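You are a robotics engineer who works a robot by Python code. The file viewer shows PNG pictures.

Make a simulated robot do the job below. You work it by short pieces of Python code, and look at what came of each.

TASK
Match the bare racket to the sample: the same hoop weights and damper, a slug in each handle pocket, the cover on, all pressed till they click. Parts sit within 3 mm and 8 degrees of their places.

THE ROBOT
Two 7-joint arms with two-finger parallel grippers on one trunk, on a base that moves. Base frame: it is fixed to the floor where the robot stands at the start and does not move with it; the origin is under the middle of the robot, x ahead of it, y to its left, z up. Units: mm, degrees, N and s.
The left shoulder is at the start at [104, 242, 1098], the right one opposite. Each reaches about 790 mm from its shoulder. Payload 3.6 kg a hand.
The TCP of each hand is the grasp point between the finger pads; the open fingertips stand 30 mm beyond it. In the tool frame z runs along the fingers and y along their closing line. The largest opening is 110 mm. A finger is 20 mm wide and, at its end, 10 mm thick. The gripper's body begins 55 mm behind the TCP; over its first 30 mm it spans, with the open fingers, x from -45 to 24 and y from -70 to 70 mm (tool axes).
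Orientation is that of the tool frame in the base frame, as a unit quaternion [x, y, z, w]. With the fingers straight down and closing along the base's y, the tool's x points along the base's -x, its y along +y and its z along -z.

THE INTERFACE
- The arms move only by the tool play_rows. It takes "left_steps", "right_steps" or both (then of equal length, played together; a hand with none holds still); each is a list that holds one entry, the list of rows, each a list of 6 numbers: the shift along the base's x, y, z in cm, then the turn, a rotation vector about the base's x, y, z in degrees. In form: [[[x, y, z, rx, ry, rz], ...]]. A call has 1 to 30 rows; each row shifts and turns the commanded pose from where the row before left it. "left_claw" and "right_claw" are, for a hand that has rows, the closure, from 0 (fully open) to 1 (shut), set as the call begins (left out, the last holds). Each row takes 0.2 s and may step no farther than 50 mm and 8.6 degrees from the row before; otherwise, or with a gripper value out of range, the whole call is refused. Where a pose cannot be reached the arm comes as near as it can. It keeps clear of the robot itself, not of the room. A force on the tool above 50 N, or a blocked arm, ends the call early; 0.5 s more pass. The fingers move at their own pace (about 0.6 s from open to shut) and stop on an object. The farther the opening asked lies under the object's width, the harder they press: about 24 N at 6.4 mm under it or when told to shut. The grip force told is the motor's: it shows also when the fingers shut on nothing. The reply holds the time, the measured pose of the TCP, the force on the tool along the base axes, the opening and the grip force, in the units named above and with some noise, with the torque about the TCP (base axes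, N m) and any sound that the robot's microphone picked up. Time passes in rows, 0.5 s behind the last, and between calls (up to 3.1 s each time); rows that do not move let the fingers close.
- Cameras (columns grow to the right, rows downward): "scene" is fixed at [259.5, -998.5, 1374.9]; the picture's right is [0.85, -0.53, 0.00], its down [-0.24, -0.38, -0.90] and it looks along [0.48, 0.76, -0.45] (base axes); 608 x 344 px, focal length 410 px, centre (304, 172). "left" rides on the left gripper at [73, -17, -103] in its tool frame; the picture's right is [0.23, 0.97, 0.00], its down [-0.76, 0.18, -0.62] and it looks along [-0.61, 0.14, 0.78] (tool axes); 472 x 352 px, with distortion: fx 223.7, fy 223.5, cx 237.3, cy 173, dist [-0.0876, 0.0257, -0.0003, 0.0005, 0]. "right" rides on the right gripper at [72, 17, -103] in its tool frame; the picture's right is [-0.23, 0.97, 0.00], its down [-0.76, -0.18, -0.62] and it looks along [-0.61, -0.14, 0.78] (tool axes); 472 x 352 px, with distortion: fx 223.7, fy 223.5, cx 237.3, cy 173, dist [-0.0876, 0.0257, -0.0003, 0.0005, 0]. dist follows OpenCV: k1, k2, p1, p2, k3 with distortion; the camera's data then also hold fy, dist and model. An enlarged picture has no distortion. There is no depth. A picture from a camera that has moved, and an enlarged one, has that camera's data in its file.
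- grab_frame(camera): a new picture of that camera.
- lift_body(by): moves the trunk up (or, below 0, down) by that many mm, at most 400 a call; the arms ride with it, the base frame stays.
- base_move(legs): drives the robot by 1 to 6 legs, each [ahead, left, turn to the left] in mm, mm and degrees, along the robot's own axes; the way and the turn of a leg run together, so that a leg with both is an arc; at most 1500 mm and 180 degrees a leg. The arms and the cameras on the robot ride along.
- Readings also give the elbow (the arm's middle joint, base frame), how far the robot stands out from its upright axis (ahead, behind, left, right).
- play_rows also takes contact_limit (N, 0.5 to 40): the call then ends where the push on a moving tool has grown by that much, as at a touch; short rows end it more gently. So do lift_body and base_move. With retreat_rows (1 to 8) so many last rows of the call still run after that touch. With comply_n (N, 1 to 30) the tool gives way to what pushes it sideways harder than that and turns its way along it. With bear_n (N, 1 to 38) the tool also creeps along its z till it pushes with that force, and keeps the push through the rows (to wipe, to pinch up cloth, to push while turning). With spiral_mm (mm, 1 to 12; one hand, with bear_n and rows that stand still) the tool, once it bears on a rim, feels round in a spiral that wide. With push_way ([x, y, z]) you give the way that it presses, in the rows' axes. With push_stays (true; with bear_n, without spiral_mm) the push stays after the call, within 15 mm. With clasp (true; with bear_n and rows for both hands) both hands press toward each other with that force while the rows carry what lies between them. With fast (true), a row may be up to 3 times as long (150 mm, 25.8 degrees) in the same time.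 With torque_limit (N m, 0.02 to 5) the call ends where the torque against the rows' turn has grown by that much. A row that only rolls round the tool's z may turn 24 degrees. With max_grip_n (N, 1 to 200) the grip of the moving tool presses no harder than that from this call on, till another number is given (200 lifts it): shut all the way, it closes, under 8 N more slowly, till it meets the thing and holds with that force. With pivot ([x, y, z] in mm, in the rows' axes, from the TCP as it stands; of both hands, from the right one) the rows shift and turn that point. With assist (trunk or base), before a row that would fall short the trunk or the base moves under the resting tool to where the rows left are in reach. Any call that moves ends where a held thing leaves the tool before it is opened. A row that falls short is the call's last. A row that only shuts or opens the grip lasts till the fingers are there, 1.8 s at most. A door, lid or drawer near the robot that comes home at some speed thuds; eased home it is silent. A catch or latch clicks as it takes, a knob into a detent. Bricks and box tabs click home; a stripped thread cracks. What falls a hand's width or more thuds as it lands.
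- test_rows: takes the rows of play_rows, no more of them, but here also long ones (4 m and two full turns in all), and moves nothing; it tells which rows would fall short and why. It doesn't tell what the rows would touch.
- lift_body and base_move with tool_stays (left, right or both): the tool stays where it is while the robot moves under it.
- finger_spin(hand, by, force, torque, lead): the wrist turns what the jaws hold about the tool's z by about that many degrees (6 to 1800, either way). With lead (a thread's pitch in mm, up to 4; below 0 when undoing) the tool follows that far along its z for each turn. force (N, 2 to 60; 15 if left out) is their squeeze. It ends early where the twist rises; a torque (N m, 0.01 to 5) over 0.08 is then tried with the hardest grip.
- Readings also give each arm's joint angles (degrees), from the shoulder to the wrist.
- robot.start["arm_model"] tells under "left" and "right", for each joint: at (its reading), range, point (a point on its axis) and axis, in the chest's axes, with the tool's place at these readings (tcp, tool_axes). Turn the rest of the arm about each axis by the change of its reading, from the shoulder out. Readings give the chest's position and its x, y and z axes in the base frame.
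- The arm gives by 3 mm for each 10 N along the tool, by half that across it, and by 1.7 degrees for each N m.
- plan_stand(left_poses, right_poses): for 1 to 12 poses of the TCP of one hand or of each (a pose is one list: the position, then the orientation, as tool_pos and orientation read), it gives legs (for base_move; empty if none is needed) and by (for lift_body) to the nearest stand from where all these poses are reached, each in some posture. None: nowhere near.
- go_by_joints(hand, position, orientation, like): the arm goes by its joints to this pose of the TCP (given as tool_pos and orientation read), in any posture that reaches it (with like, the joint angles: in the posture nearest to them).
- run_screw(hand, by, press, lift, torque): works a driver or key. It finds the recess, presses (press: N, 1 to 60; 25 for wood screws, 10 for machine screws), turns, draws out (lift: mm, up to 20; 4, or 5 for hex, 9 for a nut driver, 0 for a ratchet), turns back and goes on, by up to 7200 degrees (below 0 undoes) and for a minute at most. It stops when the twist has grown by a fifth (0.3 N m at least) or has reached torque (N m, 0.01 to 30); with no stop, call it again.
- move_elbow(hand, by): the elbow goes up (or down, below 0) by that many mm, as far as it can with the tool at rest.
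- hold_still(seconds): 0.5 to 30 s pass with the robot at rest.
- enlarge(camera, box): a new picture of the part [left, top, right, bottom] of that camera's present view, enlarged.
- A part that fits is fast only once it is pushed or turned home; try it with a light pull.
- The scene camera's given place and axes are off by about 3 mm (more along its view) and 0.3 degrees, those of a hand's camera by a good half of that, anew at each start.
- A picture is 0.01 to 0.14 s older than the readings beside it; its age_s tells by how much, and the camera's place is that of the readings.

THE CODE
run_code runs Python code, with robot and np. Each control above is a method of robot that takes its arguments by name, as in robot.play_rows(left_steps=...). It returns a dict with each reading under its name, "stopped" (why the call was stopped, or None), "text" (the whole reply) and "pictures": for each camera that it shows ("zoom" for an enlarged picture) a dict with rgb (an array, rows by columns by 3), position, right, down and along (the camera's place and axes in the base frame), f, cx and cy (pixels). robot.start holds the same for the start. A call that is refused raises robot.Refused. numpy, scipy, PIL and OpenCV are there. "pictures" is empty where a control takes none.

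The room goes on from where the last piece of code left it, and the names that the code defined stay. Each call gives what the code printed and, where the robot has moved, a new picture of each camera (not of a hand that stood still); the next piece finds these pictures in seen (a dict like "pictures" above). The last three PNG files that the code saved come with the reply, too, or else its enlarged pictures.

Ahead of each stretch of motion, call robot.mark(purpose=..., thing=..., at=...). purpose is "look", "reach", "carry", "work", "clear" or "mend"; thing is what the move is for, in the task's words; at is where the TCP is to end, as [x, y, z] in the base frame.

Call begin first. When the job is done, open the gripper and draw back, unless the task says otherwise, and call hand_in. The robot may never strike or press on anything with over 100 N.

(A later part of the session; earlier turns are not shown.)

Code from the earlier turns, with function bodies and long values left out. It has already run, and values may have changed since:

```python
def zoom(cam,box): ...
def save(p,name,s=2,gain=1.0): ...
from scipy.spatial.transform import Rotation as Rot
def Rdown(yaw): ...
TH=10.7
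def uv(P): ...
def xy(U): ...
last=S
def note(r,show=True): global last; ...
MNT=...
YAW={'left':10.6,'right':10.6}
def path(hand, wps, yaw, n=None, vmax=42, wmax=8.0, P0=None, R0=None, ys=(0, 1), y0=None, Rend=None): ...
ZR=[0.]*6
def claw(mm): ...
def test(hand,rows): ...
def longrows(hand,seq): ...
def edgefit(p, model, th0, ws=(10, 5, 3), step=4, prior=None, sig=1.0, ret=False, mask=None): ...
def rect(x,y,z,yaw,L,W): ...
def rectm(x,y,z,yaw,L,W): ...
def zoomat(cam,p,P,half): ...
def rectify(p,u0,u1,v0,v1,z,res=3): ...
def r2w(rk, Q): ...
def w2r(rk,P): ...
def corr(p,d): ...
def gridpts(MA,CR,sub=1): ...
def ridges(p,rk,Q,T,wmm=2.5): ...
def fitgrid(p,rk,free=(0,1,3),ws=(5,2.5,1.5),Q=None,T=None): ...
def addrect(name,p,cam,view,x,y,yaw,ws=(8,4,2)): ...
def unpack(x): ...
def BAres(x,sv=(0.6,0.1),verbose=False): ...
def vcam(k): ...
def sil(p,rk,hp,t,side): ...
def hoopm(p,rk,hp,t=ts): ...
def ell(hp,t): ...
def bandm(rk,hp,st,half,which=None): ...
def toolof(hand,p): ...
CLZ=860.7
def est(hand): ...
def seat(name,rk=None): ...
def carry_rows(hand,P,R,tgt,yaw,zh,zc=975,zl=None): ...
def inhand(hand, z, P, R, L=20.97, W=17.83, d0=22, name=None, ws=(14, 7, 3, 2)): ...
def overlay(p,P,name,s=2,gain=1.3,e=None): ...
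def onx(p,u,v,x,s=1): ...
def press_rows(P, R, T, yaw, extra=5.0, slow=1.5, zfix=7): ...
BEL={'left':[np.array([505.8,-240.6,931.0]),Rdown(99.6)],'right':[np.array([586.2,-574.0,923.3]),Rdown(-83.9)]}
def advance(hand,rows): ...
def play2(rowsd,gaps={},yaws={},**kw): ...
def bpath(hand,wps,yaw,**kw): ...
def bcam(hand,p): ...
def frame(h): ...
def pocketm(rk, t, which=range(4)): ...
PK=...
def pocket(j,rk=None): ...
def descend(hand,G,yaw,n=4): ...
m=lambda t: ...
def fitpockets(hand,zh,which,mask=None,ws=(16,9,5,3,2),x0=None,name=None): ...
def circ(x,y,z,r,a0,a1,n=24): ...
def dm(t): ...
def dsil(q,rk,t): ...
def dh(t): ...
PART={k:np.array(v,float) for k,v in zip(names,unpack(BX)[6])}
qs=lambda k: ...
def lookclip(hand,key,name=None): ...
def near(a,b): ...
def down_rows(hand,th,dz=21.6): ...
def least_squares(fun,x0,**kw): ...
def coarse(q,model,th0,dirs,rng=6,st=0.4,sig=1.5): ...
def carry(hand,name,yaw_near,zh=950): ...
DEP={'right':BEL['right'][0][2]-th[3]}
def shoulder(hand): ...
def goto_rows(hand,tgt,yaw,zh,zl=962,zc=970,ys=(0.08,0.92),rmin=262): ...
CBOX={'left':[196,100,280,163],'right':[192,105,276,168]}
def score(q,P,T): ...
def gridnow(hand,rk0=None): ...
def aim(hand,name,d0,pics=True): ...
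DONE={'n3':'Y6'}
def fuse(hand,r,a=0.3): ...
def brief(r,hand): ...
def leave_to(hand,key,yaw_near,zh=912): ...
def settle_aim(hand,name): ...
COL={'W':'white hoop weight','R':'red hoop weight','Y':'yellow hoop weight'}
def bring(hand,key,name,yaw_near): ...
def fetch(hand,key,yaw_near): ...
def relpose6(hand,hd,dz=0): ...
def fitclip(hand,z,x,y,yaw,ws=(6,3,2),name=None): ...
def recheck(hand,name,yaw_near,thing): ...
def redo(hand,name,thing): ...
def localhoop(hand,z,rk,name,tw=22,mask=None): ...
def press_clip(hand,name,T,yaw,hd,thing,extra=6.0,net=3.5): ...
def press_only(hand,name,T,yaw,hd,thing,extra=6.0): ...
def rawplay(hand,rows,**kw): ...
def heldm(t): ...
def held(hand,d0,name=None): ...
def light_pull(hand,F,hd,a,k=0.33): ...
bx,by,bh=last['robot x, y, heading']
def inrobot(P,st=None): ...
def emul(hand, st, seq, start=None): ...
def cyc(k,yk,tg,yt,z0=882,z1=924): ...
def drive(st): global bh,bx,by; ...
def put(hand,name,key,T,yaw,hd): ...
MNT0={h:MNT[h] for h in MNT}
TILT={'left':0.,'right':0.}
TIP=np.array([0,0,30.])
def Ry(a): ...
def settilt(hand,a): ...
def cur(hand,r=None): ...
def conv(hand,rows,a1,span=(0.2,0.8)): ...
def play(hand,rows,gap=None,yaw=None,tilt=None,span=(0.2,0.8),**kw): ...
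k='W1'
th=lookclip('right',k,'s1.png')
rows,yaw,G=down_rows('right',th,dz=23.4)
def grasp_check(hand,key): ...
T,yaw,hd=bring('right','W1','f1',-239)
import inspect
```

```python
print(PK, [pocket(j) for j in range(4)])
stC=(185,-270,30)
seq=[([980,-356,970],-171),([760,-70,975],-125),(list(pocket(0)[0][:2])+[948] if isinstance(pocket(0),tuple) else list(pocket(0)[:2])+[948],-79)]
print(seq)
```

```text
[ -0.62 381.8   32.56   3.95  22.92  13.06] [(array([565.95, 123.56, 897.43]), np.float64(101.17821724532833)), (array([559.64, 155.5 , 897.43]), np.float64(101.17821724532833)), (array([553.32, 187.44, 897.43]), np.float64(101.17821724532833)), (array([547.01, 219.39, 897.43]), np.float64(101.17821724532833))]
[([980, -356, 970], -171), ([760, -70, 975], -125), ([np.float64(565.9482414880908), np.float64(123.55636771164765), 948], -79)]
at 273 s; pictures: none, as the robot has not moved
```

```python
def pk_(j,z): return [pocket(j)[0][0],pocket(j)[0][1],z]
def cy(src,ys,j,z0):
    return [([src[0],src[1],970],ys),([src[0],src[1],z0],ys),([src[0],src[1],970],ys),([770,-120,975],(ys-79)/2),(pk_(j,975),-79),(pk_(j,929),-79),(pk_(j,975),-79),([770,-120,975],-125)]
for st in [(185,-270,30),(185,-250,25),(185,-240,15),(180,-260,20)]:
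    print(st)
    s0=[([980,-356,970],-171)]
    for nm,sq in [('SA',cy((980,-356),-171,0,887)),('SB',cy((759,-525),-109,1,887)),('SC',cy((646,-570),-218,2,887)),('cov',cy((945,-489),-178,2,884))]:
        print('  ',nm,emul('right',st,sq)[:260])
```

```text
(185, -270, 30)
   SA every row is in reach
   SB every row is in reach
   SC right hand would fall short: row 5, 6, 7, 8 (row 5: joint 1, 2 at its end (1 is at the shoulder); short by 262.0 mm and 48.0 degrees; another posture of the arm reaches the last pose; with assist the robot looks for a place from which the rows are in reach)
   cov every row is in reach
(185, -250, 25)
   SA every row is in reach
   SB every row is in reach
   SC right hand would fall short: row 5, 6, 7 (row 5: joint 2 at its end (1 is at the shoulder); short by 9.0 mm and 1.0 degrees; another posture of the arm reaches the last pose; with assist the robot looks for a place from which the rows are in reach)
   cov right hand would fall short: row 5, 6, 7 (row 5: joint 2 at its end (1 is at the shoulder); short by 11.0 mm and 2.0 degrees; another posture of the arm reaches the last pose; with assist the robot looks for a place from which the rows are in reach)
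(185, -240, 15)
   SA right hand would fall short: row 1 (row 1: the arm is stretched; short by 4.0 mm and 1.0 degrees; another posture of the arm reaches the last pose; with assist the robot looks for a place from which the rows are in reach)
   SB right hand would fall short: row 6, 7, 8 (row 6: joint 2 at its end (1 is at the shoulder); short by 39.0 mm and 2.0 degrees; another posture of the arm reaches the last pose; with assist the robot looks for a place from which the rows are in reach)
   SC right hand would fall short: row 5, 6, 7, 8 (row 5: joint 2 at its end (1 is at the shoulder); short by 73.0 mm and 14.0 degrees; another posture of the arm reaches the last pose; with assist the robot looks for a place from which the rows are in reach)
   cov right hand would fall short: row 5, 6, 7, 8 (row 5: joint 2 at its end (1 is at the shoulder); short by 75.0 mm and 10.0 degrees; another posture of the arm reaches the last pose; with assist the robot looks for a place from which the rows are in reach)
(180, -260, 20)
   SA every row is in reach
   SB right hand would fall short: row 6, 7, 8 (row 6: joint 2 at its end (1 is at the shoulder); short by 23.0 mm and 1.0 degrees; another posture of the arm reaches the last pose; with assist the robot looks for a place from which the rows are in reach)
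   SC right hand would fall short: row 5, 6, 7, 8 (row 5: joint 2 at its end (1 is at the shoulder); short by 60.0 mm and 11.0 degrees; another posture of the arm reaches the last pose; with assist the robot looks for a place from which the rows are in reach)
   cov right hand would fall short: row 5, 6, 7, 8 (row 5: joint 2 at its end (1 is at the shoulder); short by 59.0 mm and 8.0 degrees; another posture of the arm reaches the last pose; with assist the robot looks for a place from which the rows are in reach)
at 273 s; pictures: scene
```

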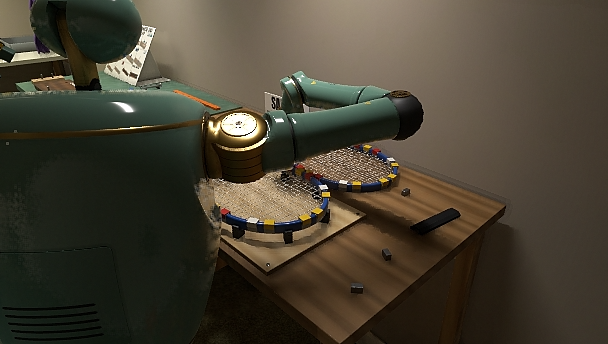

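```python
import time
t0=time.time()
def ok(s): return 'OK' if s.startswith('every') else s[28:120]
for st in [(185,-270,35),(185,-270,40),(185,-300,35),(185,-300,40),(170,-280,35)]:
    print(st)
    for nm,sq in [('SC-218',cy((646,-570),-218,0,887)),('SC-38',cy((646,-570),-38,0,887)),('SB',cy((759,-525),-109,2,887)),('cov',cy((945,-489),-178,2,884))]:
        print('  ',nm,ok(emul('right',st,sq,[([980,-356,970],-171)])))
print(time.time()-t0)
```

```text
(185, -270, 35)
   SC-218  row 2, 3, 4, 5 (row 2: joint 2, 6 at its end (1 is at the shoulder); short by 34.0 mm and 3
   SC-38  row 3, 4, 5, 6, 7, 8, 9, 10 (row 3: joint 2, 5 at its end (1 is at the shoulder); short by 
   SB OK
   cov OK
(185, -270, 40)
   SC-218  row 2, 3, 4, 5 (row 2: joint 2 at its end (1 is at the shoulder); short by 76.0 mm and 8.0 
   SC-38  row 3, 4, 5, 6, 7, 8, 9, 10 (row 3: joint 2 at its end (1 is at the shoulder); short by 97.
   SB OK
   cov OK
(185, -300, 35)
   SC-218  row 2, 3, 4 (row 2: joint 2 at its end (1 is at the shoulder); short by 32.0 mm and 3.0 deg
   SC-38  row 3, 4, 5, 6, 7, 8, 9, 10 (row 3: joint 2, 5 at its end (1 is at the shoulder); short by 
   SB OK
   cov OK
(185, -300, 40)
   SC-218  row 2, 3, 4, 5 (row 2: joint 2, 6 at its end (1 is at the shoulder); short by 68.0 mm and 7
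   SC-38  row 3, 4, 5, 6, 7, 8, 9, 10 (row 3: joint 2, 5 at its end (1 is at the shoulder); short by 
   SB OK
   cov OK
(170, -280, 35)
   SC-218  row 2, 3, 4 (row 2: joint 2, 6 at its end (1 is at the shoulder); short by 18.0 mm and 2.0 
   SC-38  row 3, 4, 5, 6, 7, 8, 9, 10 (row 3: joint 2, 5 at its end (1 is at the shoulder); short by 
   SB OK
   cov OK
16.321826219558716
at 273 s; pictures: scene
```

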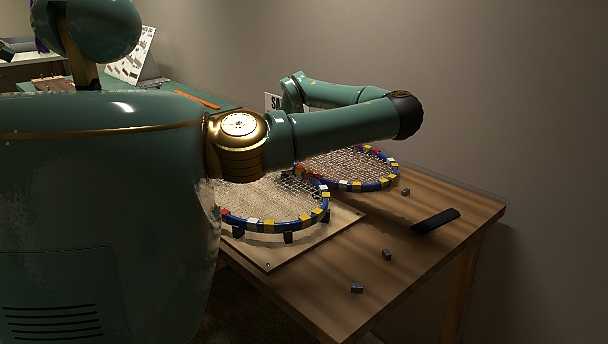

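```python
t0=time.time()
for st in [(150,-280,30),(130,-270,30),(150,-290,26),(120,-260,28),(130,-250,32)]:
    print(st)
    for nm,sq in [('SC-218',cy((646,-570),-218,1,887)),('SB',cy((759,-525),-109,2,887)),('cov',cy((945,-489),-178,2,884))]:
        print('  ',nm,ok(emul('right',st,sq,[([980,-356,970],-171)])))
print(time.time()-t0)
```

```text
(150, -280, 30)
   SC-218 OK
   SB  row 6, 7, 8 (row 6: joint 2 at its end (1 is at the shoulder); short by 14.0 mm and 1.0 deg
   cov  row 6, 7, 8 (row 6: joint 2 at its end (1 is at the shoulder); short by 12.0 mm and 2.0 deg
(130, -270, 30)
   SC-218 OK
   SB  row 6, 7, 8 (row 6: joint 2 at its end (1 is at the shoulder); short by 9.0 mm and 0.0 degr
   cov  row 6, 8 (row 6: joint 2 at its end (1 is at the shoulder); short by 7.0 mm and 1.0 degrees
(150, -290, 26)
   SC-218  row 6, 7, 8 (row 6: joint 2 at its end (1 is at the shoulder); short by 18.0 mm and 3.0 deg
   SB  row 6, 7, 8, 9 (row 6: joint 2 at its end (1 is at the shoulder); short by 58.0 mm and 2.0 
   cov  row 6, 7, 8, 9 (row 6: joint 2 at its end (1 is at the shoulder); short by 56.0 mm and 7.0 
(120, -260, 28)
   SC-218 OK
   SB  row 6, 7, 8 (row 6: joint 2 at its end (1 is at the shoulder); short by 14.0 mm and 1.0 deg
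   cov  row 2, 3, 4, 6, 7, 8 (row 2: the arm is stretched; short by 14.0 mm and 2.0 degrees; anothe
(130, -250, 32)
   SC-218 OK
   SB OK
   cov  row 2, 4 (row 2: the arm is stretched; short by 5.0 mm and 1.0 degrees; another posture of 
14.746833562850952
at 273 s; pictures: scene
```

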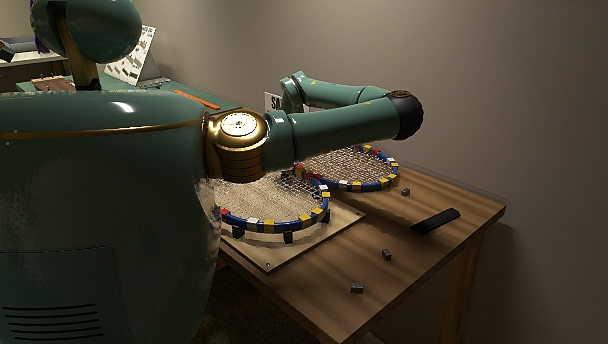

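```python
t0=time.time()
for st in [(148,-255,32),(148,-262,33),(148,-248,31),(155,-255,32),(148,-255,34)]:
    print(st)
    for nm,sq in [('SC-218',cy((646,-570),-218,1,887)),('SB',cy((759,-525),-109,2,887)),('cov',cy((945,-489),-178,2,884))]:
        print('  ',nm,ok(emul('right',st,sq,[([980,-356,970],-171)])))
print(time.time()-t0)
```

```text
(148, -255, 32)
   SC-218 OK
   SB OK
   cov OK
(148, -262, 33)
   SC-218 OK
   SB OK
   cov OK
(148, -248, 31)
   SC-218 OK
   SB OK
   cov OK
(155, -255, 32)
   SC-218 OK
   SB OK
   cov OK
(148, -255, 34)
   SC-218  row 3 (row 3: joint 2, 5, 6 at its end (1 is at the shoulder); short by 21.0 mm and 0.0 deg
   SB OK
   cov OK
7.520492076873779
at 273 s; pictures: scene
```

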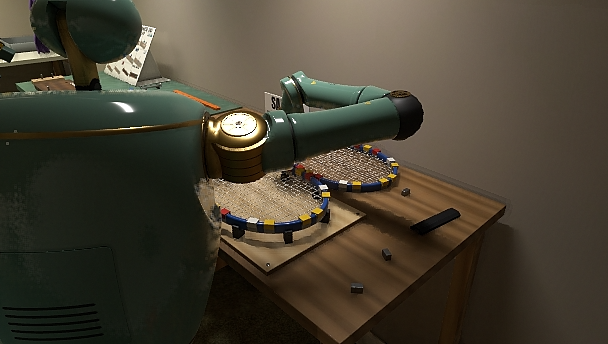

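```python
stC=(150,-256,32)
robot.mark(purpose='reach',thing='slug',at=[980.4,-356.2,887.5])
rows,yaw=leave_to('right','SA',-171)
print(len(rows),yaw)
r=play('right',rows,gap=34,yaw=yaw,tilt=0)
print(CBOX)
```

```text
15 -170.7840729513225
t 277.0 right [ 980.7 -355.7  912.9] yaw -170.9 F [0.1, 0.3, 0.0] gap 34.1 q [133, 101, -113, 90, -136, 120, 1]
{'left': [196, 100, 280, 163], 'right': [192, 105, 276, 168]}
at 277 s; pictures: scene, right
```

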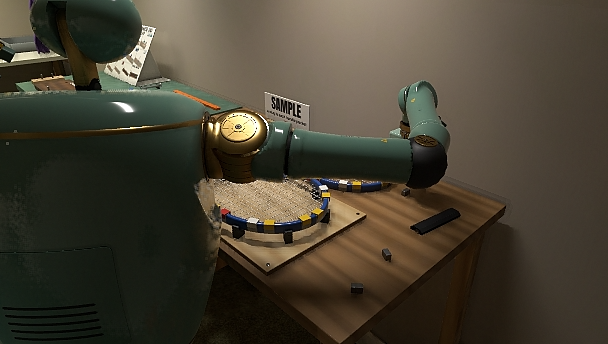

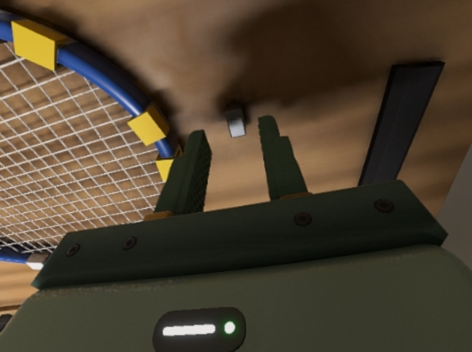

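```python
def fitslug(hand,x0,name='slug.png',box=[200,85,280,145]):
    z=zoom(hand,box); q=bcam(hand,z)
    mod=lambda t: rectm(t[0],t[1],863.6,t[2],20.1,10.0)
    th,info=edgefit(q,mod,np.array(x0,float),ws=(22,12,6,4))[:2]
    overlay(q,mod(th)[0],name,s=1,gain=1.6)
    return th,info,q
out=edgefit.__defaults__; print(out)
z=zoom('right',[200,85,280,145]); q=bcam('right',z); print(z['rgb'].shape)
mod=lambda t: rectm(t[0],t[1],863.6,t[2],20.1,10.0)
res=edgefit(q,mod,np.array(PART['SA']),ws=(22,12,6,4),ret=True)
print(res[0], {k:v for k,v in res[1].items() if k in('med','n','N')})
overlay(q,mod(res[0])[0],'slug.png',s=1,gain=1.6)
zc=zoom('right',[340,40,472,200]); qc=bcam('right',zc); save(zc,'cov.png',s=1,gain=2.0); print(zc['rgb'].shape)
```

```text
((10, 5, 3), 4, None, 1.0, False, None)
(351, 472, 3)
[ 980.   -357.54    8.84] {'med': 0.1789861792414057, 'n': 50, 'N': 56}
(351, 472, 3)
at 277 s; pictures: slug.png, cov.png
```

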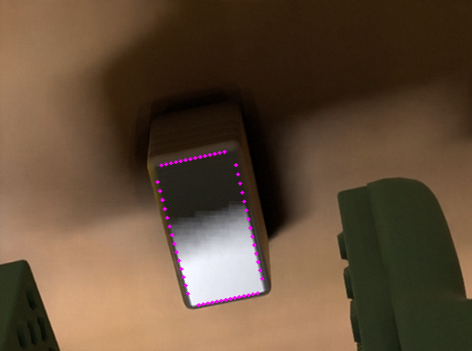

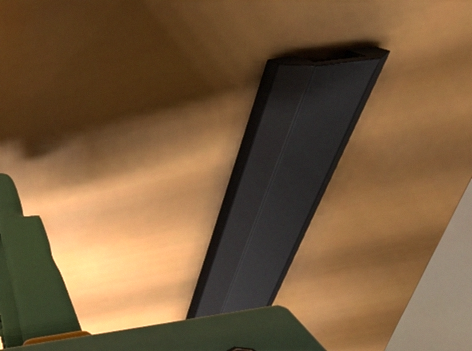

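```python
qcovA=qc
th=res[0]; yaw=near(th[2],-171); G=np.array([th[0],th[1],887.5])
robot.mark(purpose='reach',thing='slug',at=[float(v) for v in G])
descend('right',G,yaw)
r=play('right',[ZR]*2,gap=0)
print(r['text'][:600])
z=zoom('right',CBOX['right']); save(z,'inh.png',s=1,gain=1.6)
```

```text
t 278.3 right [ 979.3 -357.4  887. ] yaw -171.3 F [0.2, -0.5, 0.0] gap 34.1 q [133, 102, -116, 90, -133, 113, 5]
t 279.0 right [ 979.3 -357.5  887.2] yaw -171.2 F [-0.8, 0.0, 0.4] gap 11.2 q [133, 102, -116, 90, -133, 113, 5]
time: 279.0
left_tool_pos: [121.2, 107.5, 1100.0]
left_orientation: [0.955, -0.297, 0.0, 0.0]
left_contact_force: [-0.1, -0.8, 0.1]
left_mean force: [-0.24, 0.2, 0.12]
left_torque: [0.01, -0.01, -0.02]
left_finger_gap: 0.1
left_grasp_force: 17.6
left_joint angles: [154.6, 76.8, -104.6, 125.8, -116.7, 144.9, -99.9]
left_elbow: [-134.4, 46.2, 1171.3]
right_tool_pos: [979.3, -357.5, 887.2]
right_orientation: [0.997, 0.077, -0.001, 0.0]
right_contact_force: [-0.8, 0.0, 0.4]
right_mean force: [0.02, -0.02, 0.01]
right_torque: [-0.02, 0.0, -0.02]
right_finger_gap: 11.2
right_grasp_force: 23.8
right_
at 279 s; pictures: scene, right, inh.png
```

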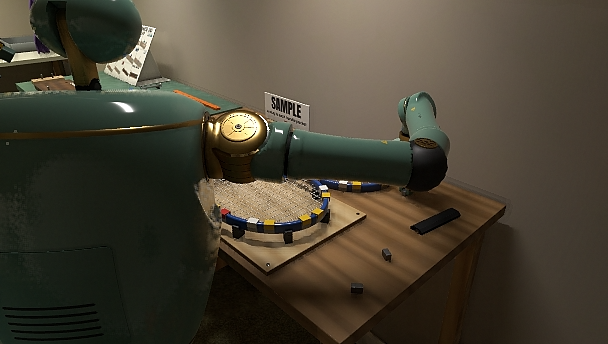

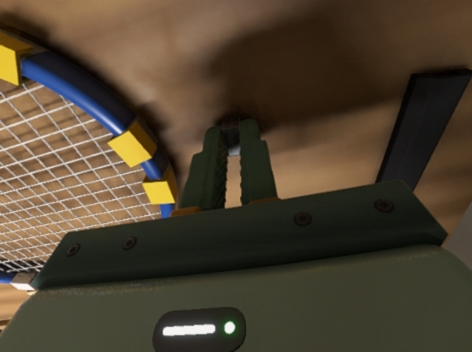

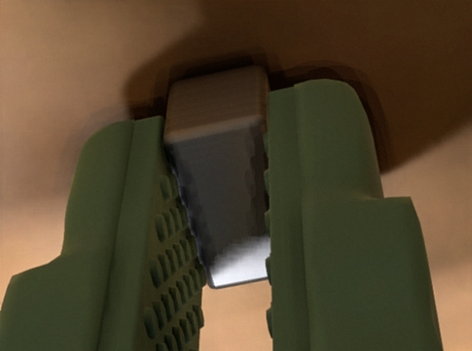

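```python
zc=zoom('right',[340,40,472,200]); qcovB=bcam('right',zc)
xC,yC=xy(stC[:2]); hC=stC[2]+TH
pk0=pocket(0)[0]
a=inrobot(pk0,(xC,yC,hC))
c,s=np.cos(np.radians(bh)),np.sin(np.radians(bh))
pre=np.array([bx+c*a[0]-s*a[1],by+s*a[0]+c*a[1]]); ypre=-78.82-hC+bh
print(pre,ypre)
robot.mark(purpose='carry',thing='slug',at=[float(pk0[0]),float(pk0[1]),929.4])
rows=goto_rows('right',pre,ypre,972)
print(len(rows))
r=play('right',rows,yaw=ypre)
r=drive(stC)
print(BEL['right'][0],YAW)
```

```text
[493.5   84.68] -60.12
22
t 283.9 right [492.4  86.2 970.4] yaw -60.3 F [0.1, 0.0, -0.7] gap 11.2 q [118, 9, -98, 86, -107, 103, -16]
[ 74.29 132.43] -18.699999999999996 None [ 151.42 -253.22] 31.900000000000002 [258.0, -165.6, 1103.4] [587.0, 310.0, 608.0, 325.0] []
   reading-belief [-1.8  -0.83 -0.76] [ 0.03 -0.07 -0.01]
left [ 219.75  266.11 1099.51] 127.00000000000001
   reading-belief [-3.54  1.76 -0.7 ] [-0.08  0.05  0.13]
right [563.9  127.91 970.95] -78.91999999999999
[563.9  127.91 970.95] {'left': 127.00000000000001, 'right': -78.91999999999999}
at 286 s; pictures: scene, right, left, 1142_zoom.png
```

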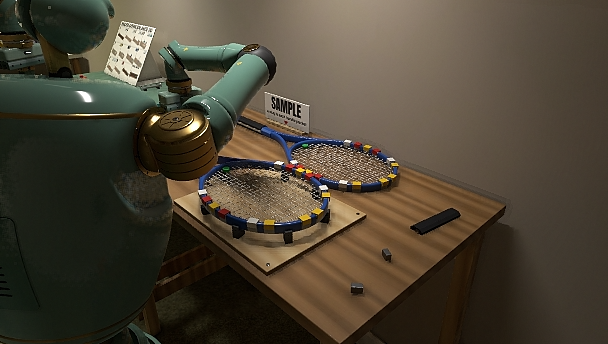

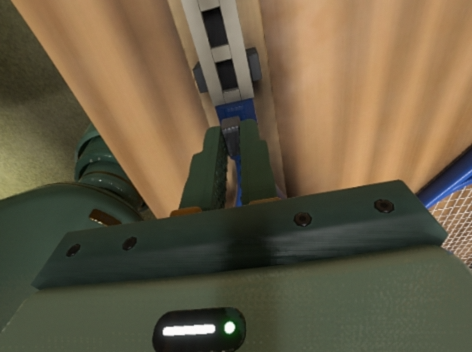

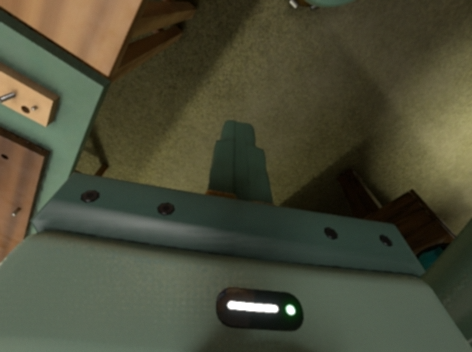

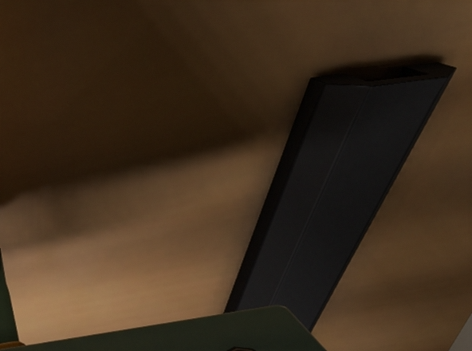

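```python
def inhand_slug(hand,x0=(0,0,0),d=23.9,name='inh.png'):
    z=zoom(hand,CBOX[hand]); 
    # camera in a frame with the tool pointing down, yaw 0, TCP at origin
    P,R=BEL[hand]; q=bcam(hand,z); Y=Rdown(0)*R.inv()
    qq=dict(q); qq['position']=Y.apply(q['position']-P)
    for k in ('right','down','along'): qq[k]=Y.apply(q[k])
    def mod(t):
        return rectm(t[0],t[1],-d,t[2],20.1,10.0)
    th,info=edgefit(qq,mod,np.array(x0,float),ws=(14,8,5,4),ret=True,prior=None)
    overlay(qq,mod(th)[0],name,s=2,gain=1.8)
    return th,info,qq
th,info,qq=inhand_slug('right'); print(th,info['med'],info['n'],info['N'])
zh=zoom('right',[150,0,330,150])
out=fitpockets('right',zh,[0,1],name='pk.png')
print(out[0],out[1]['med'],out[1]['n'],out[1]['N'],out[2](0))
```

```text
[ 1.27 -0.26  0.34] 0.4328397327687036 44 56
[-0.03  0.01  1.16  0.01] 0.23218663245642018 64 64 (array([565.93, 123.57, 898.59]), np.float64(101.18464930348699))
at 286 s; pictures: inh.png, pk.png
```

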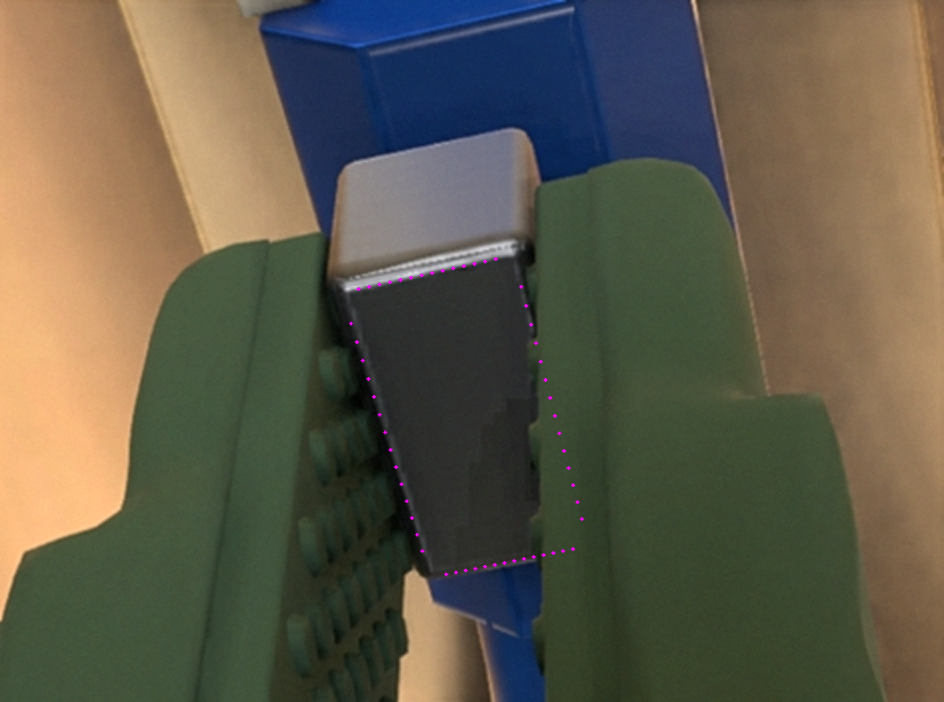

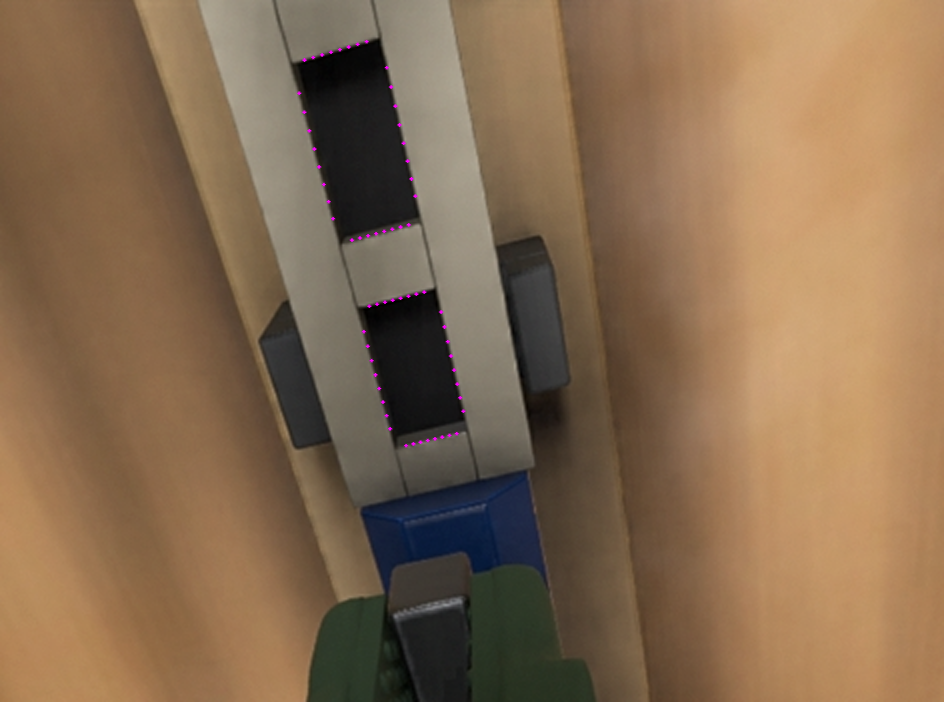

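```python
ih=np.array([th[0],th[1],0.])
def slugT(pk,ih,ihy=0.0):
    c,y=pk; yaw=near(y-ihy*0,-79)
    T=np.array(c)+[0,0,32.0]-Rot.from_euler('z',yaw,degrees=True).apply(ih)
    return T,yaw
T,yaw=slugT(out[2](0),ih); print(T,yaw)
H=T.copy(); H[2]=T[2]+10.3
descend('right',H,yaw,n=4)
zh=zoom('right',[150,0,330,150])
out=fitpockets('right',zh,[0,1],mask=lambda a:a[:,1]<270,name='pk.png')
print(out[0],out[1]['med'],out[1]['n'],out[1]['N'],out[2](0))
T,yaw=slugT(out[2](0),ih); print(T,yaw,BEL['right'][0])
```

```text
[565.94 124.86 930.59] -78.81535069651301
t 286.8 right [564.7 124.  945.9] yaw -78.8 F [1.6, 0.2, 13.4] gap 11.2 q [116, 10, -100, 87, -108, 100, -14]
[-0.11  0.42 -4.13 -0.03] 0.33349076756125023 64 64 (array([565.8 , 123.97, 893.3 ]), np.float64(101.15293892160449))
[565.8  125.26 925.3 ] -78.84706107839554 [565.94 124.86 940.89]
at 287 s; pictures: scene, right, pk.png
```

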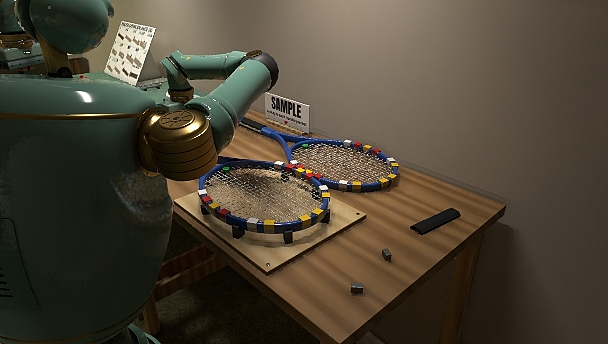

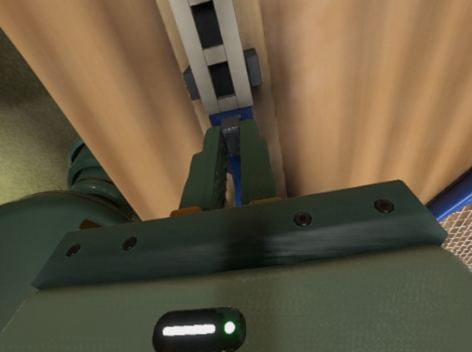

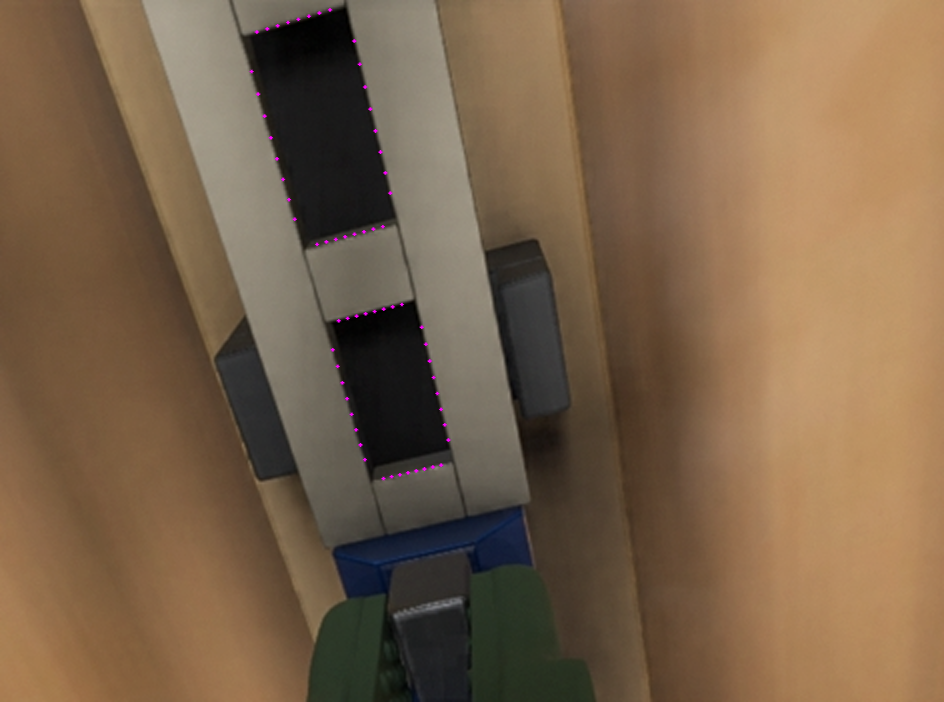

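```python
pk1=(pocket(1)[0]+[0,0.2,0.8],pocket(1)[1])
T,yaw=slugT(pk1,ih); print(T,yaw)
robot.mark(purpose='mend',thing='slug',at=[float(T[0]),float(T[1]),941.0])
P=BEL['right'][0].copy()
d=T-P
rows=[[0,0,0.9,0,0,0],[d[0]*0.02,d[1]*0.02,0.3,0,0,0],[d[0]*0.04,d[1]*0.04,0,0,0,0],[d[0]*0.03,d[1]*0.03,-0.3,0,0,0],[d[0]*0.01,d[1]*0.01,-0.5,0,0,0],[0,0,-0.3,0,0,0]]
r=play('right',rows,yaw=yaw,contact_limit=8)
th,info,qq=inhand_slug('right',x0=(1.2,-0.2,0)); print(th,info['med'],info['n'],info['N'])
zh=zoom('right',[150,0,330,150])
out=fitpockets('right',zh,[1,2],mask=lambda a:a[:,1]<270,name='pk.png')
print(out[0],out[1]['med'],out[1]['n'],out[1]['N'],out[2](1))
print(BEL['right'][0])
```

```text
[559.64 156.99 930.23] -78.82178275467169
t 289.2 right [559.6 155.3 940.5] yaw -78.8 F [-0.1, -0.5, 0.3] gap 11.2 q [115, 4, -100, 78, -108, 100, -17]
[ 1.26 -0.95  0.59] 0.613574703969251 44 56
[ 0.15 -0.1   0.98  0.01] 0.3572177965978241 64 64 (array([559.8 , 155.4 , 898.41]), np.float64(101.18662995437067))
[559.69 156.61 941.68]
at 289 s; pictures: scene, right, inh.png, pk.png
```

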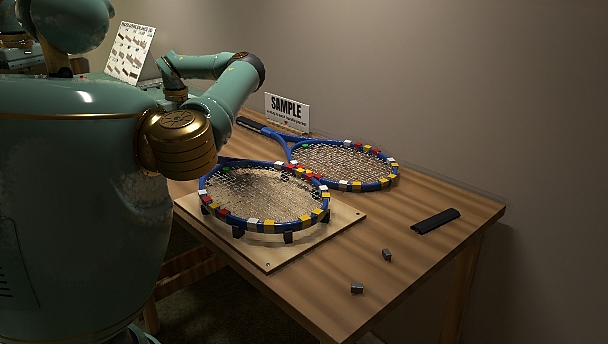

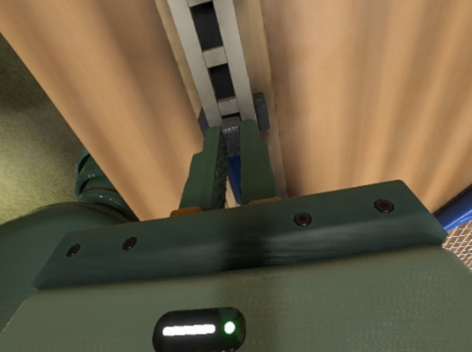

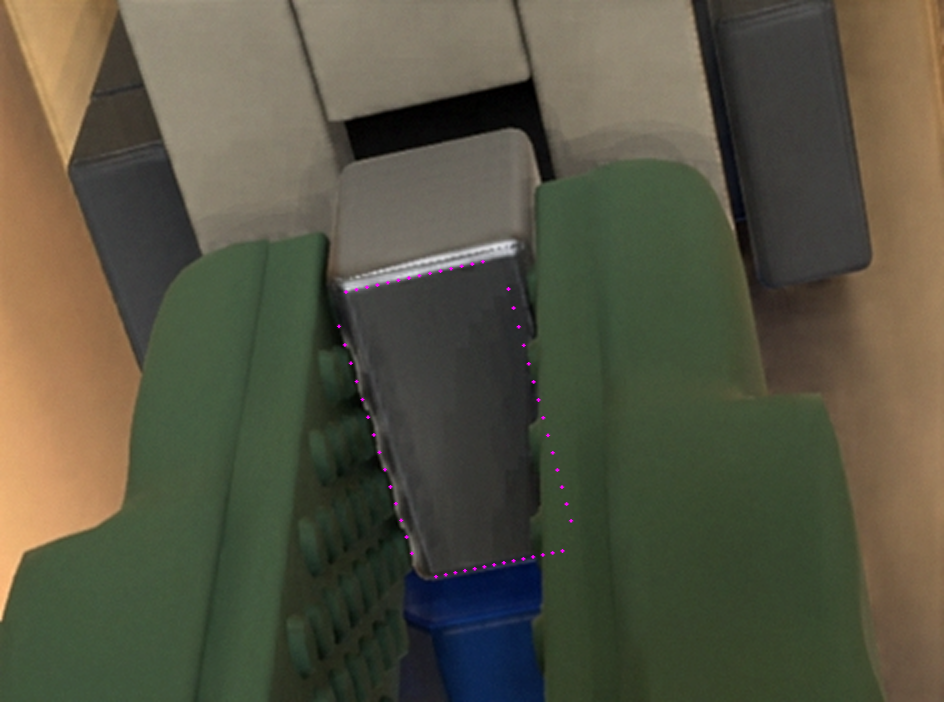

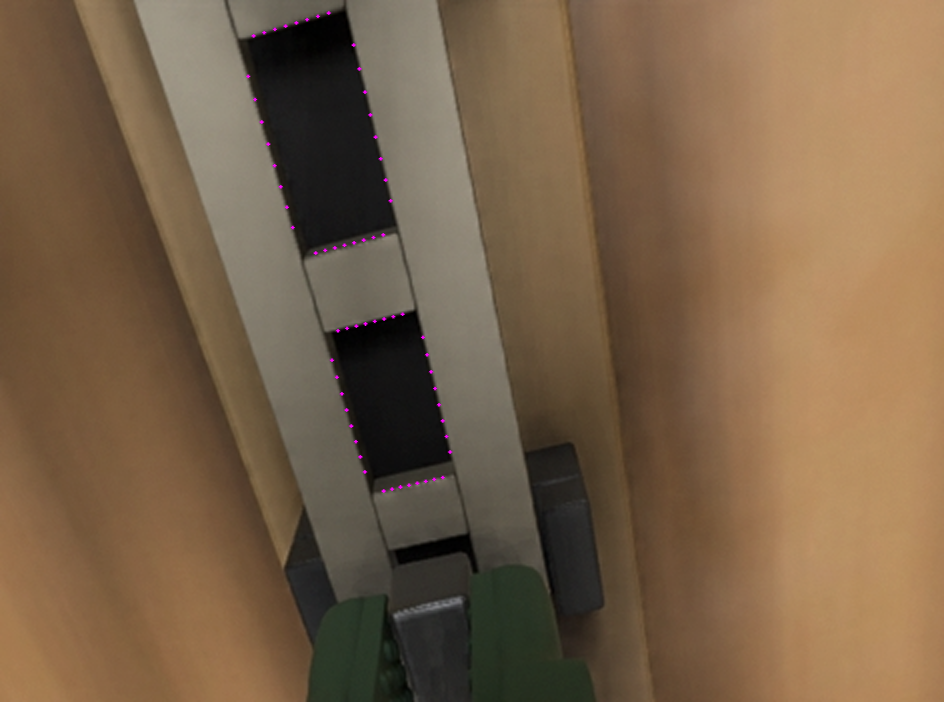

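```python
T,yaw=slugT(out[2](1),ih); P=BEL['right'][0]; print(T-P,yaw)
z=zoom('right',CBOX['right']); q=bcam('right',z)
c,y=out[2](1)
cs=P+Rot.from_euler('z',YAW['right'],degrees=True).apply(ih)
pts=np.vstack([rectm(c[0],c[1],c[2],y,22.92,13.06)[0], rectm(cs[0],cs[1],P[2]-38.9,YAW['right'],21.2,11.3)[0]])
overlay(q,pts,'chk.png',s=2,gain=1.6)
```

```text
[  0.11   0.09 -11.27] -78.81337004562931
at 289 s; pictures: chk.png
```

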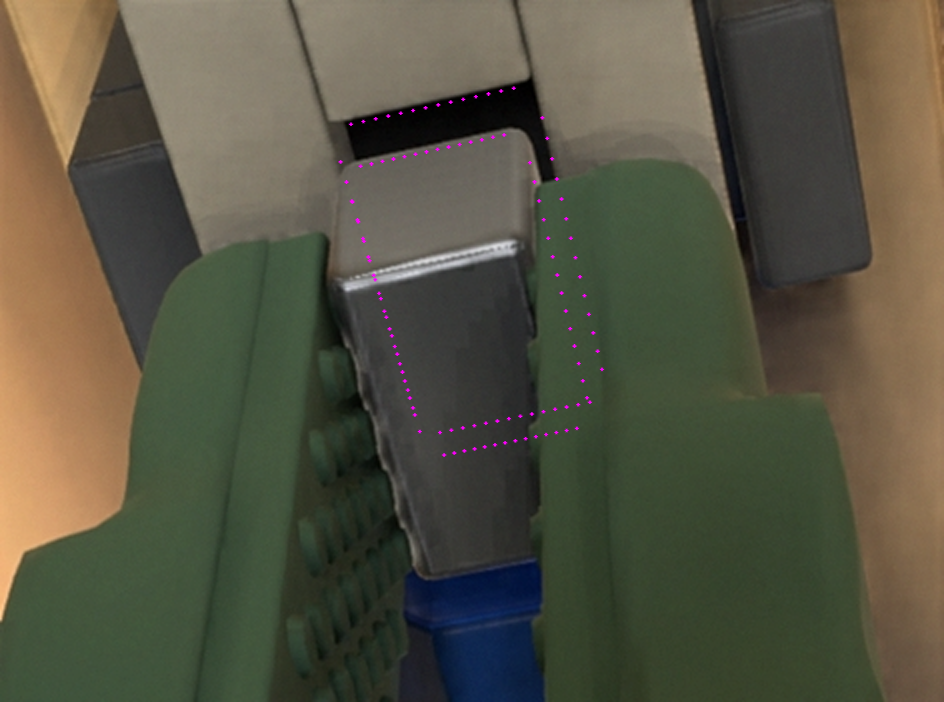

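```python
def press_slug(T,yaw,extra=5.0,lim=14):
    P,R=BEL['right']
    robot.mark(purpose='work',thing='slug',at=[float(v) for v in T])
    D=T-P; dr=(Rdown(yaw)*R.inv()).as_rotvec(degrees=True)
    tot=-D[2]+extra
    rows=[[D[0]/10,D[1]/10,-0.15]+list(dr)]
    n=int(np.ceil((tot-1.5)/2.5))
    rows+=[[0,0,-(tot-1.5)/n/10,0,0,0]]*n
    r=play('right',rows,yaw=yaw,contact_limit=lim)
    return r
r=press_slug(T,yaw)
print(r['stopped'],[l for l in r['text'].split('\n') if 'heard' in l], BEL['right'][0])
zh=zoom('right',[150,0,330,150])
out=fitpockets('right',zh,[1,2],mask=lambda a:a[:,1]<270,name='pk.png')
print(out[0],out[2](1),'TCP over plate',BEL['right'][0][2]-out[2](1)[0][2])
z=zoom('right',CBOX['right']); save(z,'chk.png',s=2,gain=1.6)
```

```text
t 291.0 right [559.5 156.9 930.4] yaw -78.8 F [1.5, -0.2, 9.2] gap 11.2 q [114, 4, -101, 78, -108, 99, -16]
None [] [559.8  156.7  925.41]
[ 0.31  0.09 -2.88 -0.08] (array([559.85, 155.57, 894.55]), np.float64(101.09906821921808)) TCP over plate 30.858207418447364
at 291 s; pictures: scene, right, pk.png, chk.png
```

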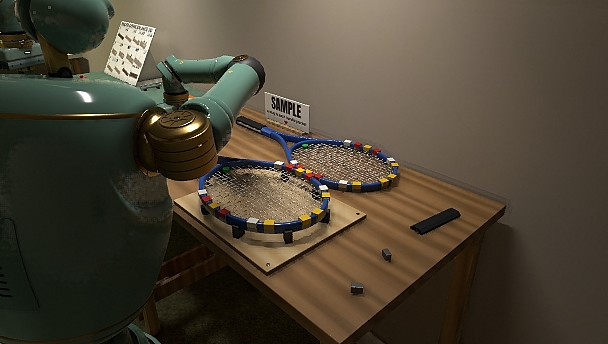

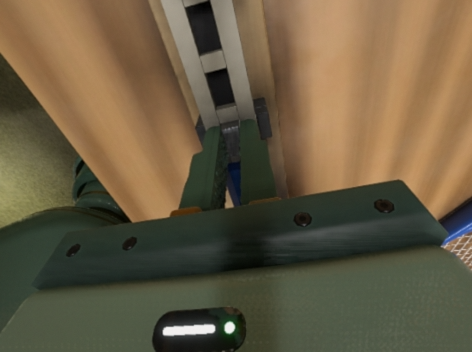

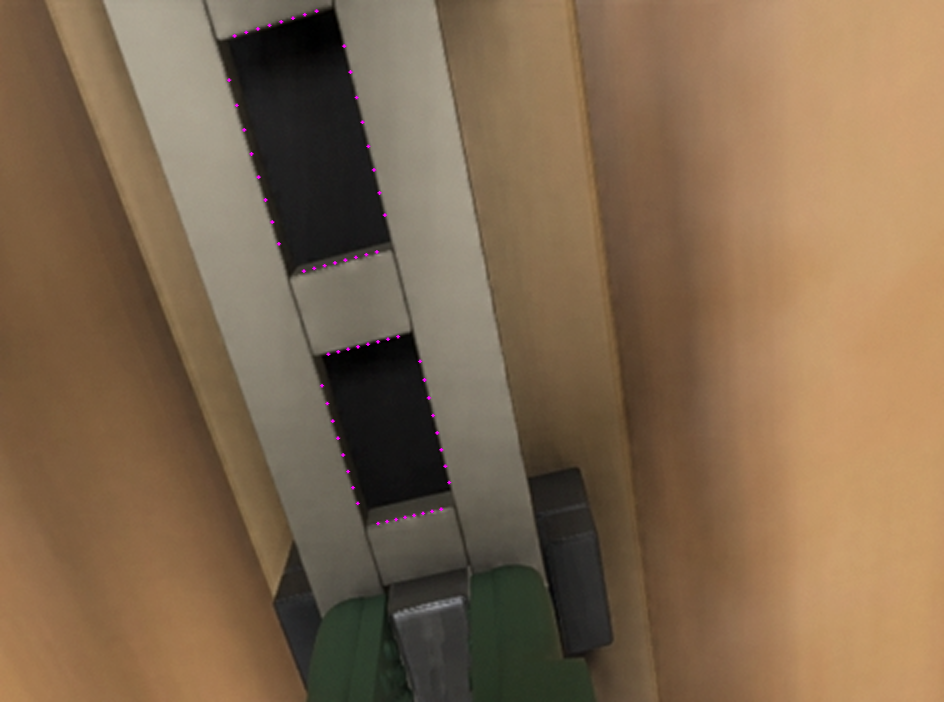

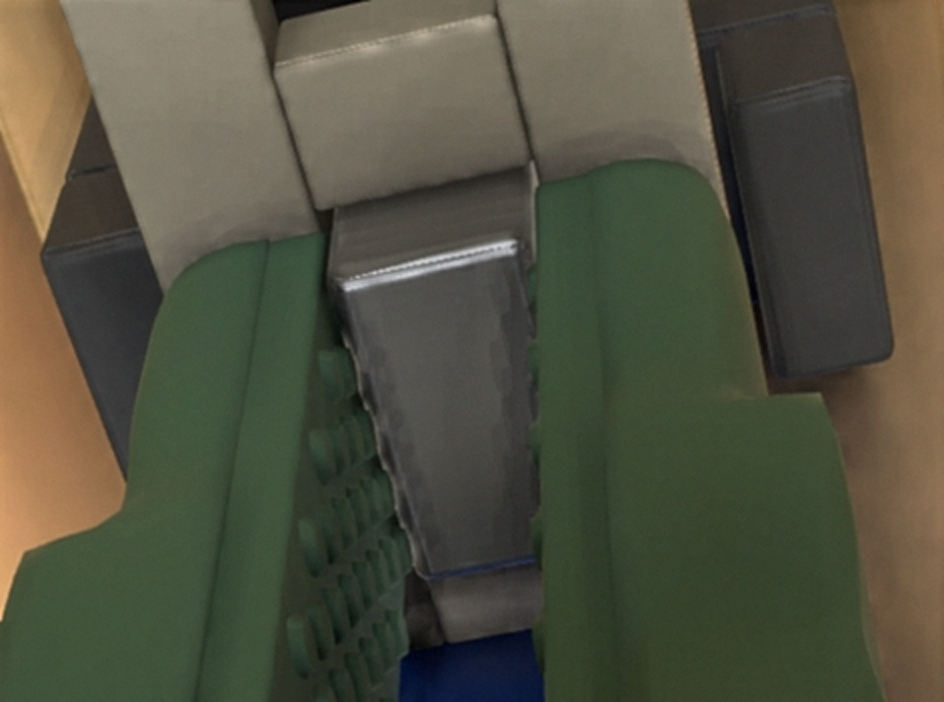

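```python
robot.mark(purpose='clear',thing='slug',at=[559.8,156.7,962.0])
r=play('right',[[0,0,0.36,0,0,0]])
rows,yaw=leave_to('right','SC',-218)
rows=rows[1:]
print(len(rows),yaw,test('right',rows))
print(np.round(BEL['right'][0]+np.cumsum(np.array(rows)[:,:3],0)*10,0))
```

```text
t 291.6 right [559.4 156.8 930.5] yaw -78.8 F [0.1, -0.1, 1.8] gap 11.2 q [114, 4, -101, 78, -108, 99, -16]
27 -217.91027651372275 right hand would fall short: row 24, 25 (row 24: joint 2, 5 at its end (1 is at the shoulder); short by 21.0 mm and 1.0 degrees; another posture of the arm reaches the last pose; with assist the robot looks for a place from which the rows are in reach)
[[ 560.  157.  929.]
 [ 560.  157.  937.]
 [ 561.  154.  952.]
 [ 567.  136.  960.]
 [ 575.  110.  963.]
 [ 586.   78.  963.]
 [ 599.   39.  964.]
 [ 612.    0.  965.]
 [ 625.  -38.  965.]
 [ 638.  -77.  966.]
 [ 650. -116.  967.]
 [ 663. -154.  967.]
 [ 676. -193.  968.]
 [ 689. -231.  969.]
 [ 701. -270.  969.]
 [ 704. -311.  970.]
 [ 698. -351.  970.]
 [ 689. -391.  970.]
 [ 679. -430.  970.]
 [ 670. -470.  970.]
 [ 661. -509.  970.]
 [ 653. -543.  968.]
 [ 647. -565.  955.]
 [ 646. -570.  935.]
 [ 646. -570.  920.]
 [ 646. -570.  912.]
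 [ 646. -570.  912.]]
at 292 s; pictures: scene
```

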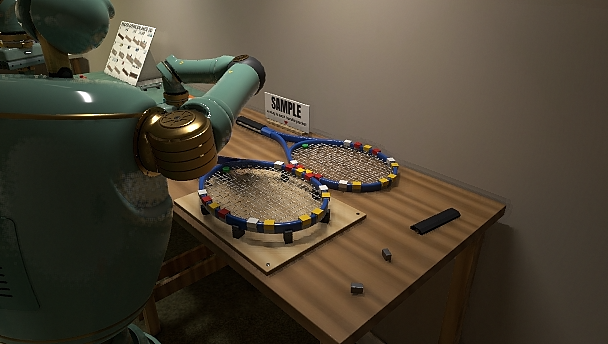

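```python
sh=shoulder('right'); print(sh)
def arcw(p0,p1,zs,rm,n=4):
    a0=np.arctan2(*(np.array(p0[:2])-sh[:2])[::-1]); a1=np.arctan2(*(np.array(p1[:2])-sh[:2])[::-1])
    r0=np.linalg.norm(np.array(p0[:2])-sh[:2]); r1=np.linalg.norm(np.array(p1[:2])-sh[:2])
    o=[]
    for k in range(1,n):
        t=k/n; a=a0+(a1-a0)*t; rr=(1-t)*r0+t*r1+4*t*(1-t)*(rm-(r0+r1)/2)
        o.append([sh[0]+rr*np.cos(a),sh[1]+rr*np.sin(a),zs])
    return o
P=BEL['right'][0]; S=PART['SC']
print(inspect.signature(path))
for rm in (330,380,430):
  for yw in (-217.9,-37.9):
    for ys in ((0.08,0.92),(0.05,0.6)):
        w=[[P[0],P[1],962]]+arcw(P,S,968,rm)+[[S[0],S[1],960],[S[0],S[1],912]]
        rows=bpath('right',w,yw,ys=ys,vmax=46)
        t=test('right',rows+[[0,0,-2.5,0,0,0]]) if len(rows)<30 else 'too long'
        print(rm,yw,ys,len(rows),t[:150])
```

```text
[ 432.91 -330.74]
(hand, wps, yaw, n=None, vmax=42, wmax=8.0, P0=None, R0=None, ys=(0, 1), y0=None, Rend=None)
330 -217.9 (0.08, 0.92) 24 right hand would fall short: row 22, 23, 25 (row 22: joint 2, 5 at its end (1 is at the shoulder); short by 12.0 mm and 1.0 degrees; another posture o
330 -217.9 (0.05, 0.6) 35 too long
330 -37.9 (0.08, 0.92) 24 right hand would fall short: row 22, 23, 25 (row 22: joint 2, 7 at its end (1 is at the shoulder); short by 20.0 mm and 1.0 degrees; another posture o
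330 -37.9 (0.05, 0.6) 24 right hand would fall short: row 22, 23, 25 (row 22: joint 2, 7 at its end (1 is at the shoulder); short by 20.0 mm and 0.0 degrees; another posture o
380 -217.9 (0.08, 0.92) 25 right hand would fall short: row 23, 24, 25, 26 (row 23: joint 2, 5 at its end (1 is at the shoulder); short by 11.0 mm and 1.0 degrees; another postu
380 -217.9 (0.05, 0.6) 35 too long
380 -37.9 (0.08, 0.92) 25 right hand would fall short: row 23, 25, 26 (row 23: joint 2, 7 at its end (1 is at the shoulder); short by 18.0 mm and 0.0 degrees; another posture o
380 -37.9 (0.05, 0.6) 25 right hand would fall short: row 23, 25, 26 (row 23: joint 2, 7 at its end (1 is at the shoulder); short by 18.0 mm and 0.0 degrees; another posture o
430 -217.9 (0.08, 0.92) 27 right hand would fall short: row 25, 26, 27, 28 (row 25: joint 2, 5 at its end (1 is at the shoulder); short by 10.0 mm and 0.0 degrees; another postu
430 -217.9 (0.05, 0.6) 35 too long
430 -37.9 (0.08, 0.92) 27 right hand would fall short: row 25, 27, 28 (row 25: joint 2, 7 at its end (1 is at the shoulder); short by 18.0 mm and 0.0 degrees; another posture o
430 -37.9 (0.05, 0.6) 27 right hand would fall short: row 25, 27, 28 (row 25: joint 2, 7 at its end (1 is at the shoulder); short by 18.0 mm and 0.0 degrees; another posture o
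at 292 s; pictures: scene
```

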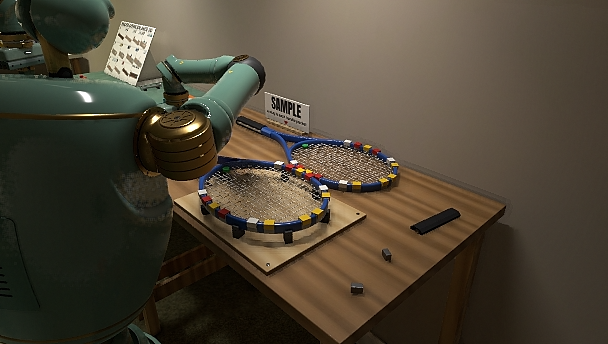

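```python
am=robot.start['arm_model']['right']
print(type(am), am.keys() if hasattr(am,'keys') else len(am))
try:
    for j in (am['joints'] if 'joints' in am else am): print(j['range'])
except Exception as e: print(am)
for j in (2,3):
    print(j,test('right',longrows('right',[([560,157,970],-79),(pk_(j,970),-79),(pk_(j,927),-79),(pk_(j,970),-79)]))[:200])
for j in (2,3):
    print('SB',j,test('right',longrows('right',[([560,157,970],-79)]+cy((759,-525),-109,j,887)))[:200])
```

```text
<class 'dict'> dict_keys(['at', 'range', 'point', 'axis', 'slides', 'tcp', 'tool_axes'])
{'at': [160.79, 55.06, -94.63, 114.02, -101.09, 148.82, -172.46], 'range': [[-66.0, 170.0], [-23.0, 147.0], [-147.0, 147.0], [2.0, 144.0], [-164.0, 164.0], [-164.0, 164.0], [-172.0, 172.0]], 'point': [[19.3, -173.6, 0.2], [19.3, -241.6, 0.2], [37.0, -318.3, 50.8], [88.1, -480.7, 190.7], [119.2, -416.9, 256.4], [165.8, -249.4, 346.6], [178.7, -249.4, 293.1]], 'axis': [[0.0, -1.0, 0.0001], [0.9445, -0.0001, -0.3285], [0.1882, -0.8197, 0.5411], [-0.9197, 0.0463, 0.39], [0.2383, 0.8551, 0.4604], [0.0071, 0.8587, -0.5124], [0.2342, 0.0005, -0.9722]], 'slides': [False, False, False, False, False, False, False], 'tcp': [210.3, -249.4, 161.9], 'tool_axes': [[-0.9722, 0.0007, -0.2342], [0.0005, 1.0, 0.0006], [0.2342, 0.0005, -0.9722]]}
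2 every row is in reach
3 every row is in reach
SB 2 every row is in reach
SB 3 every row is in reach
at 292 s; pictures: scene
```

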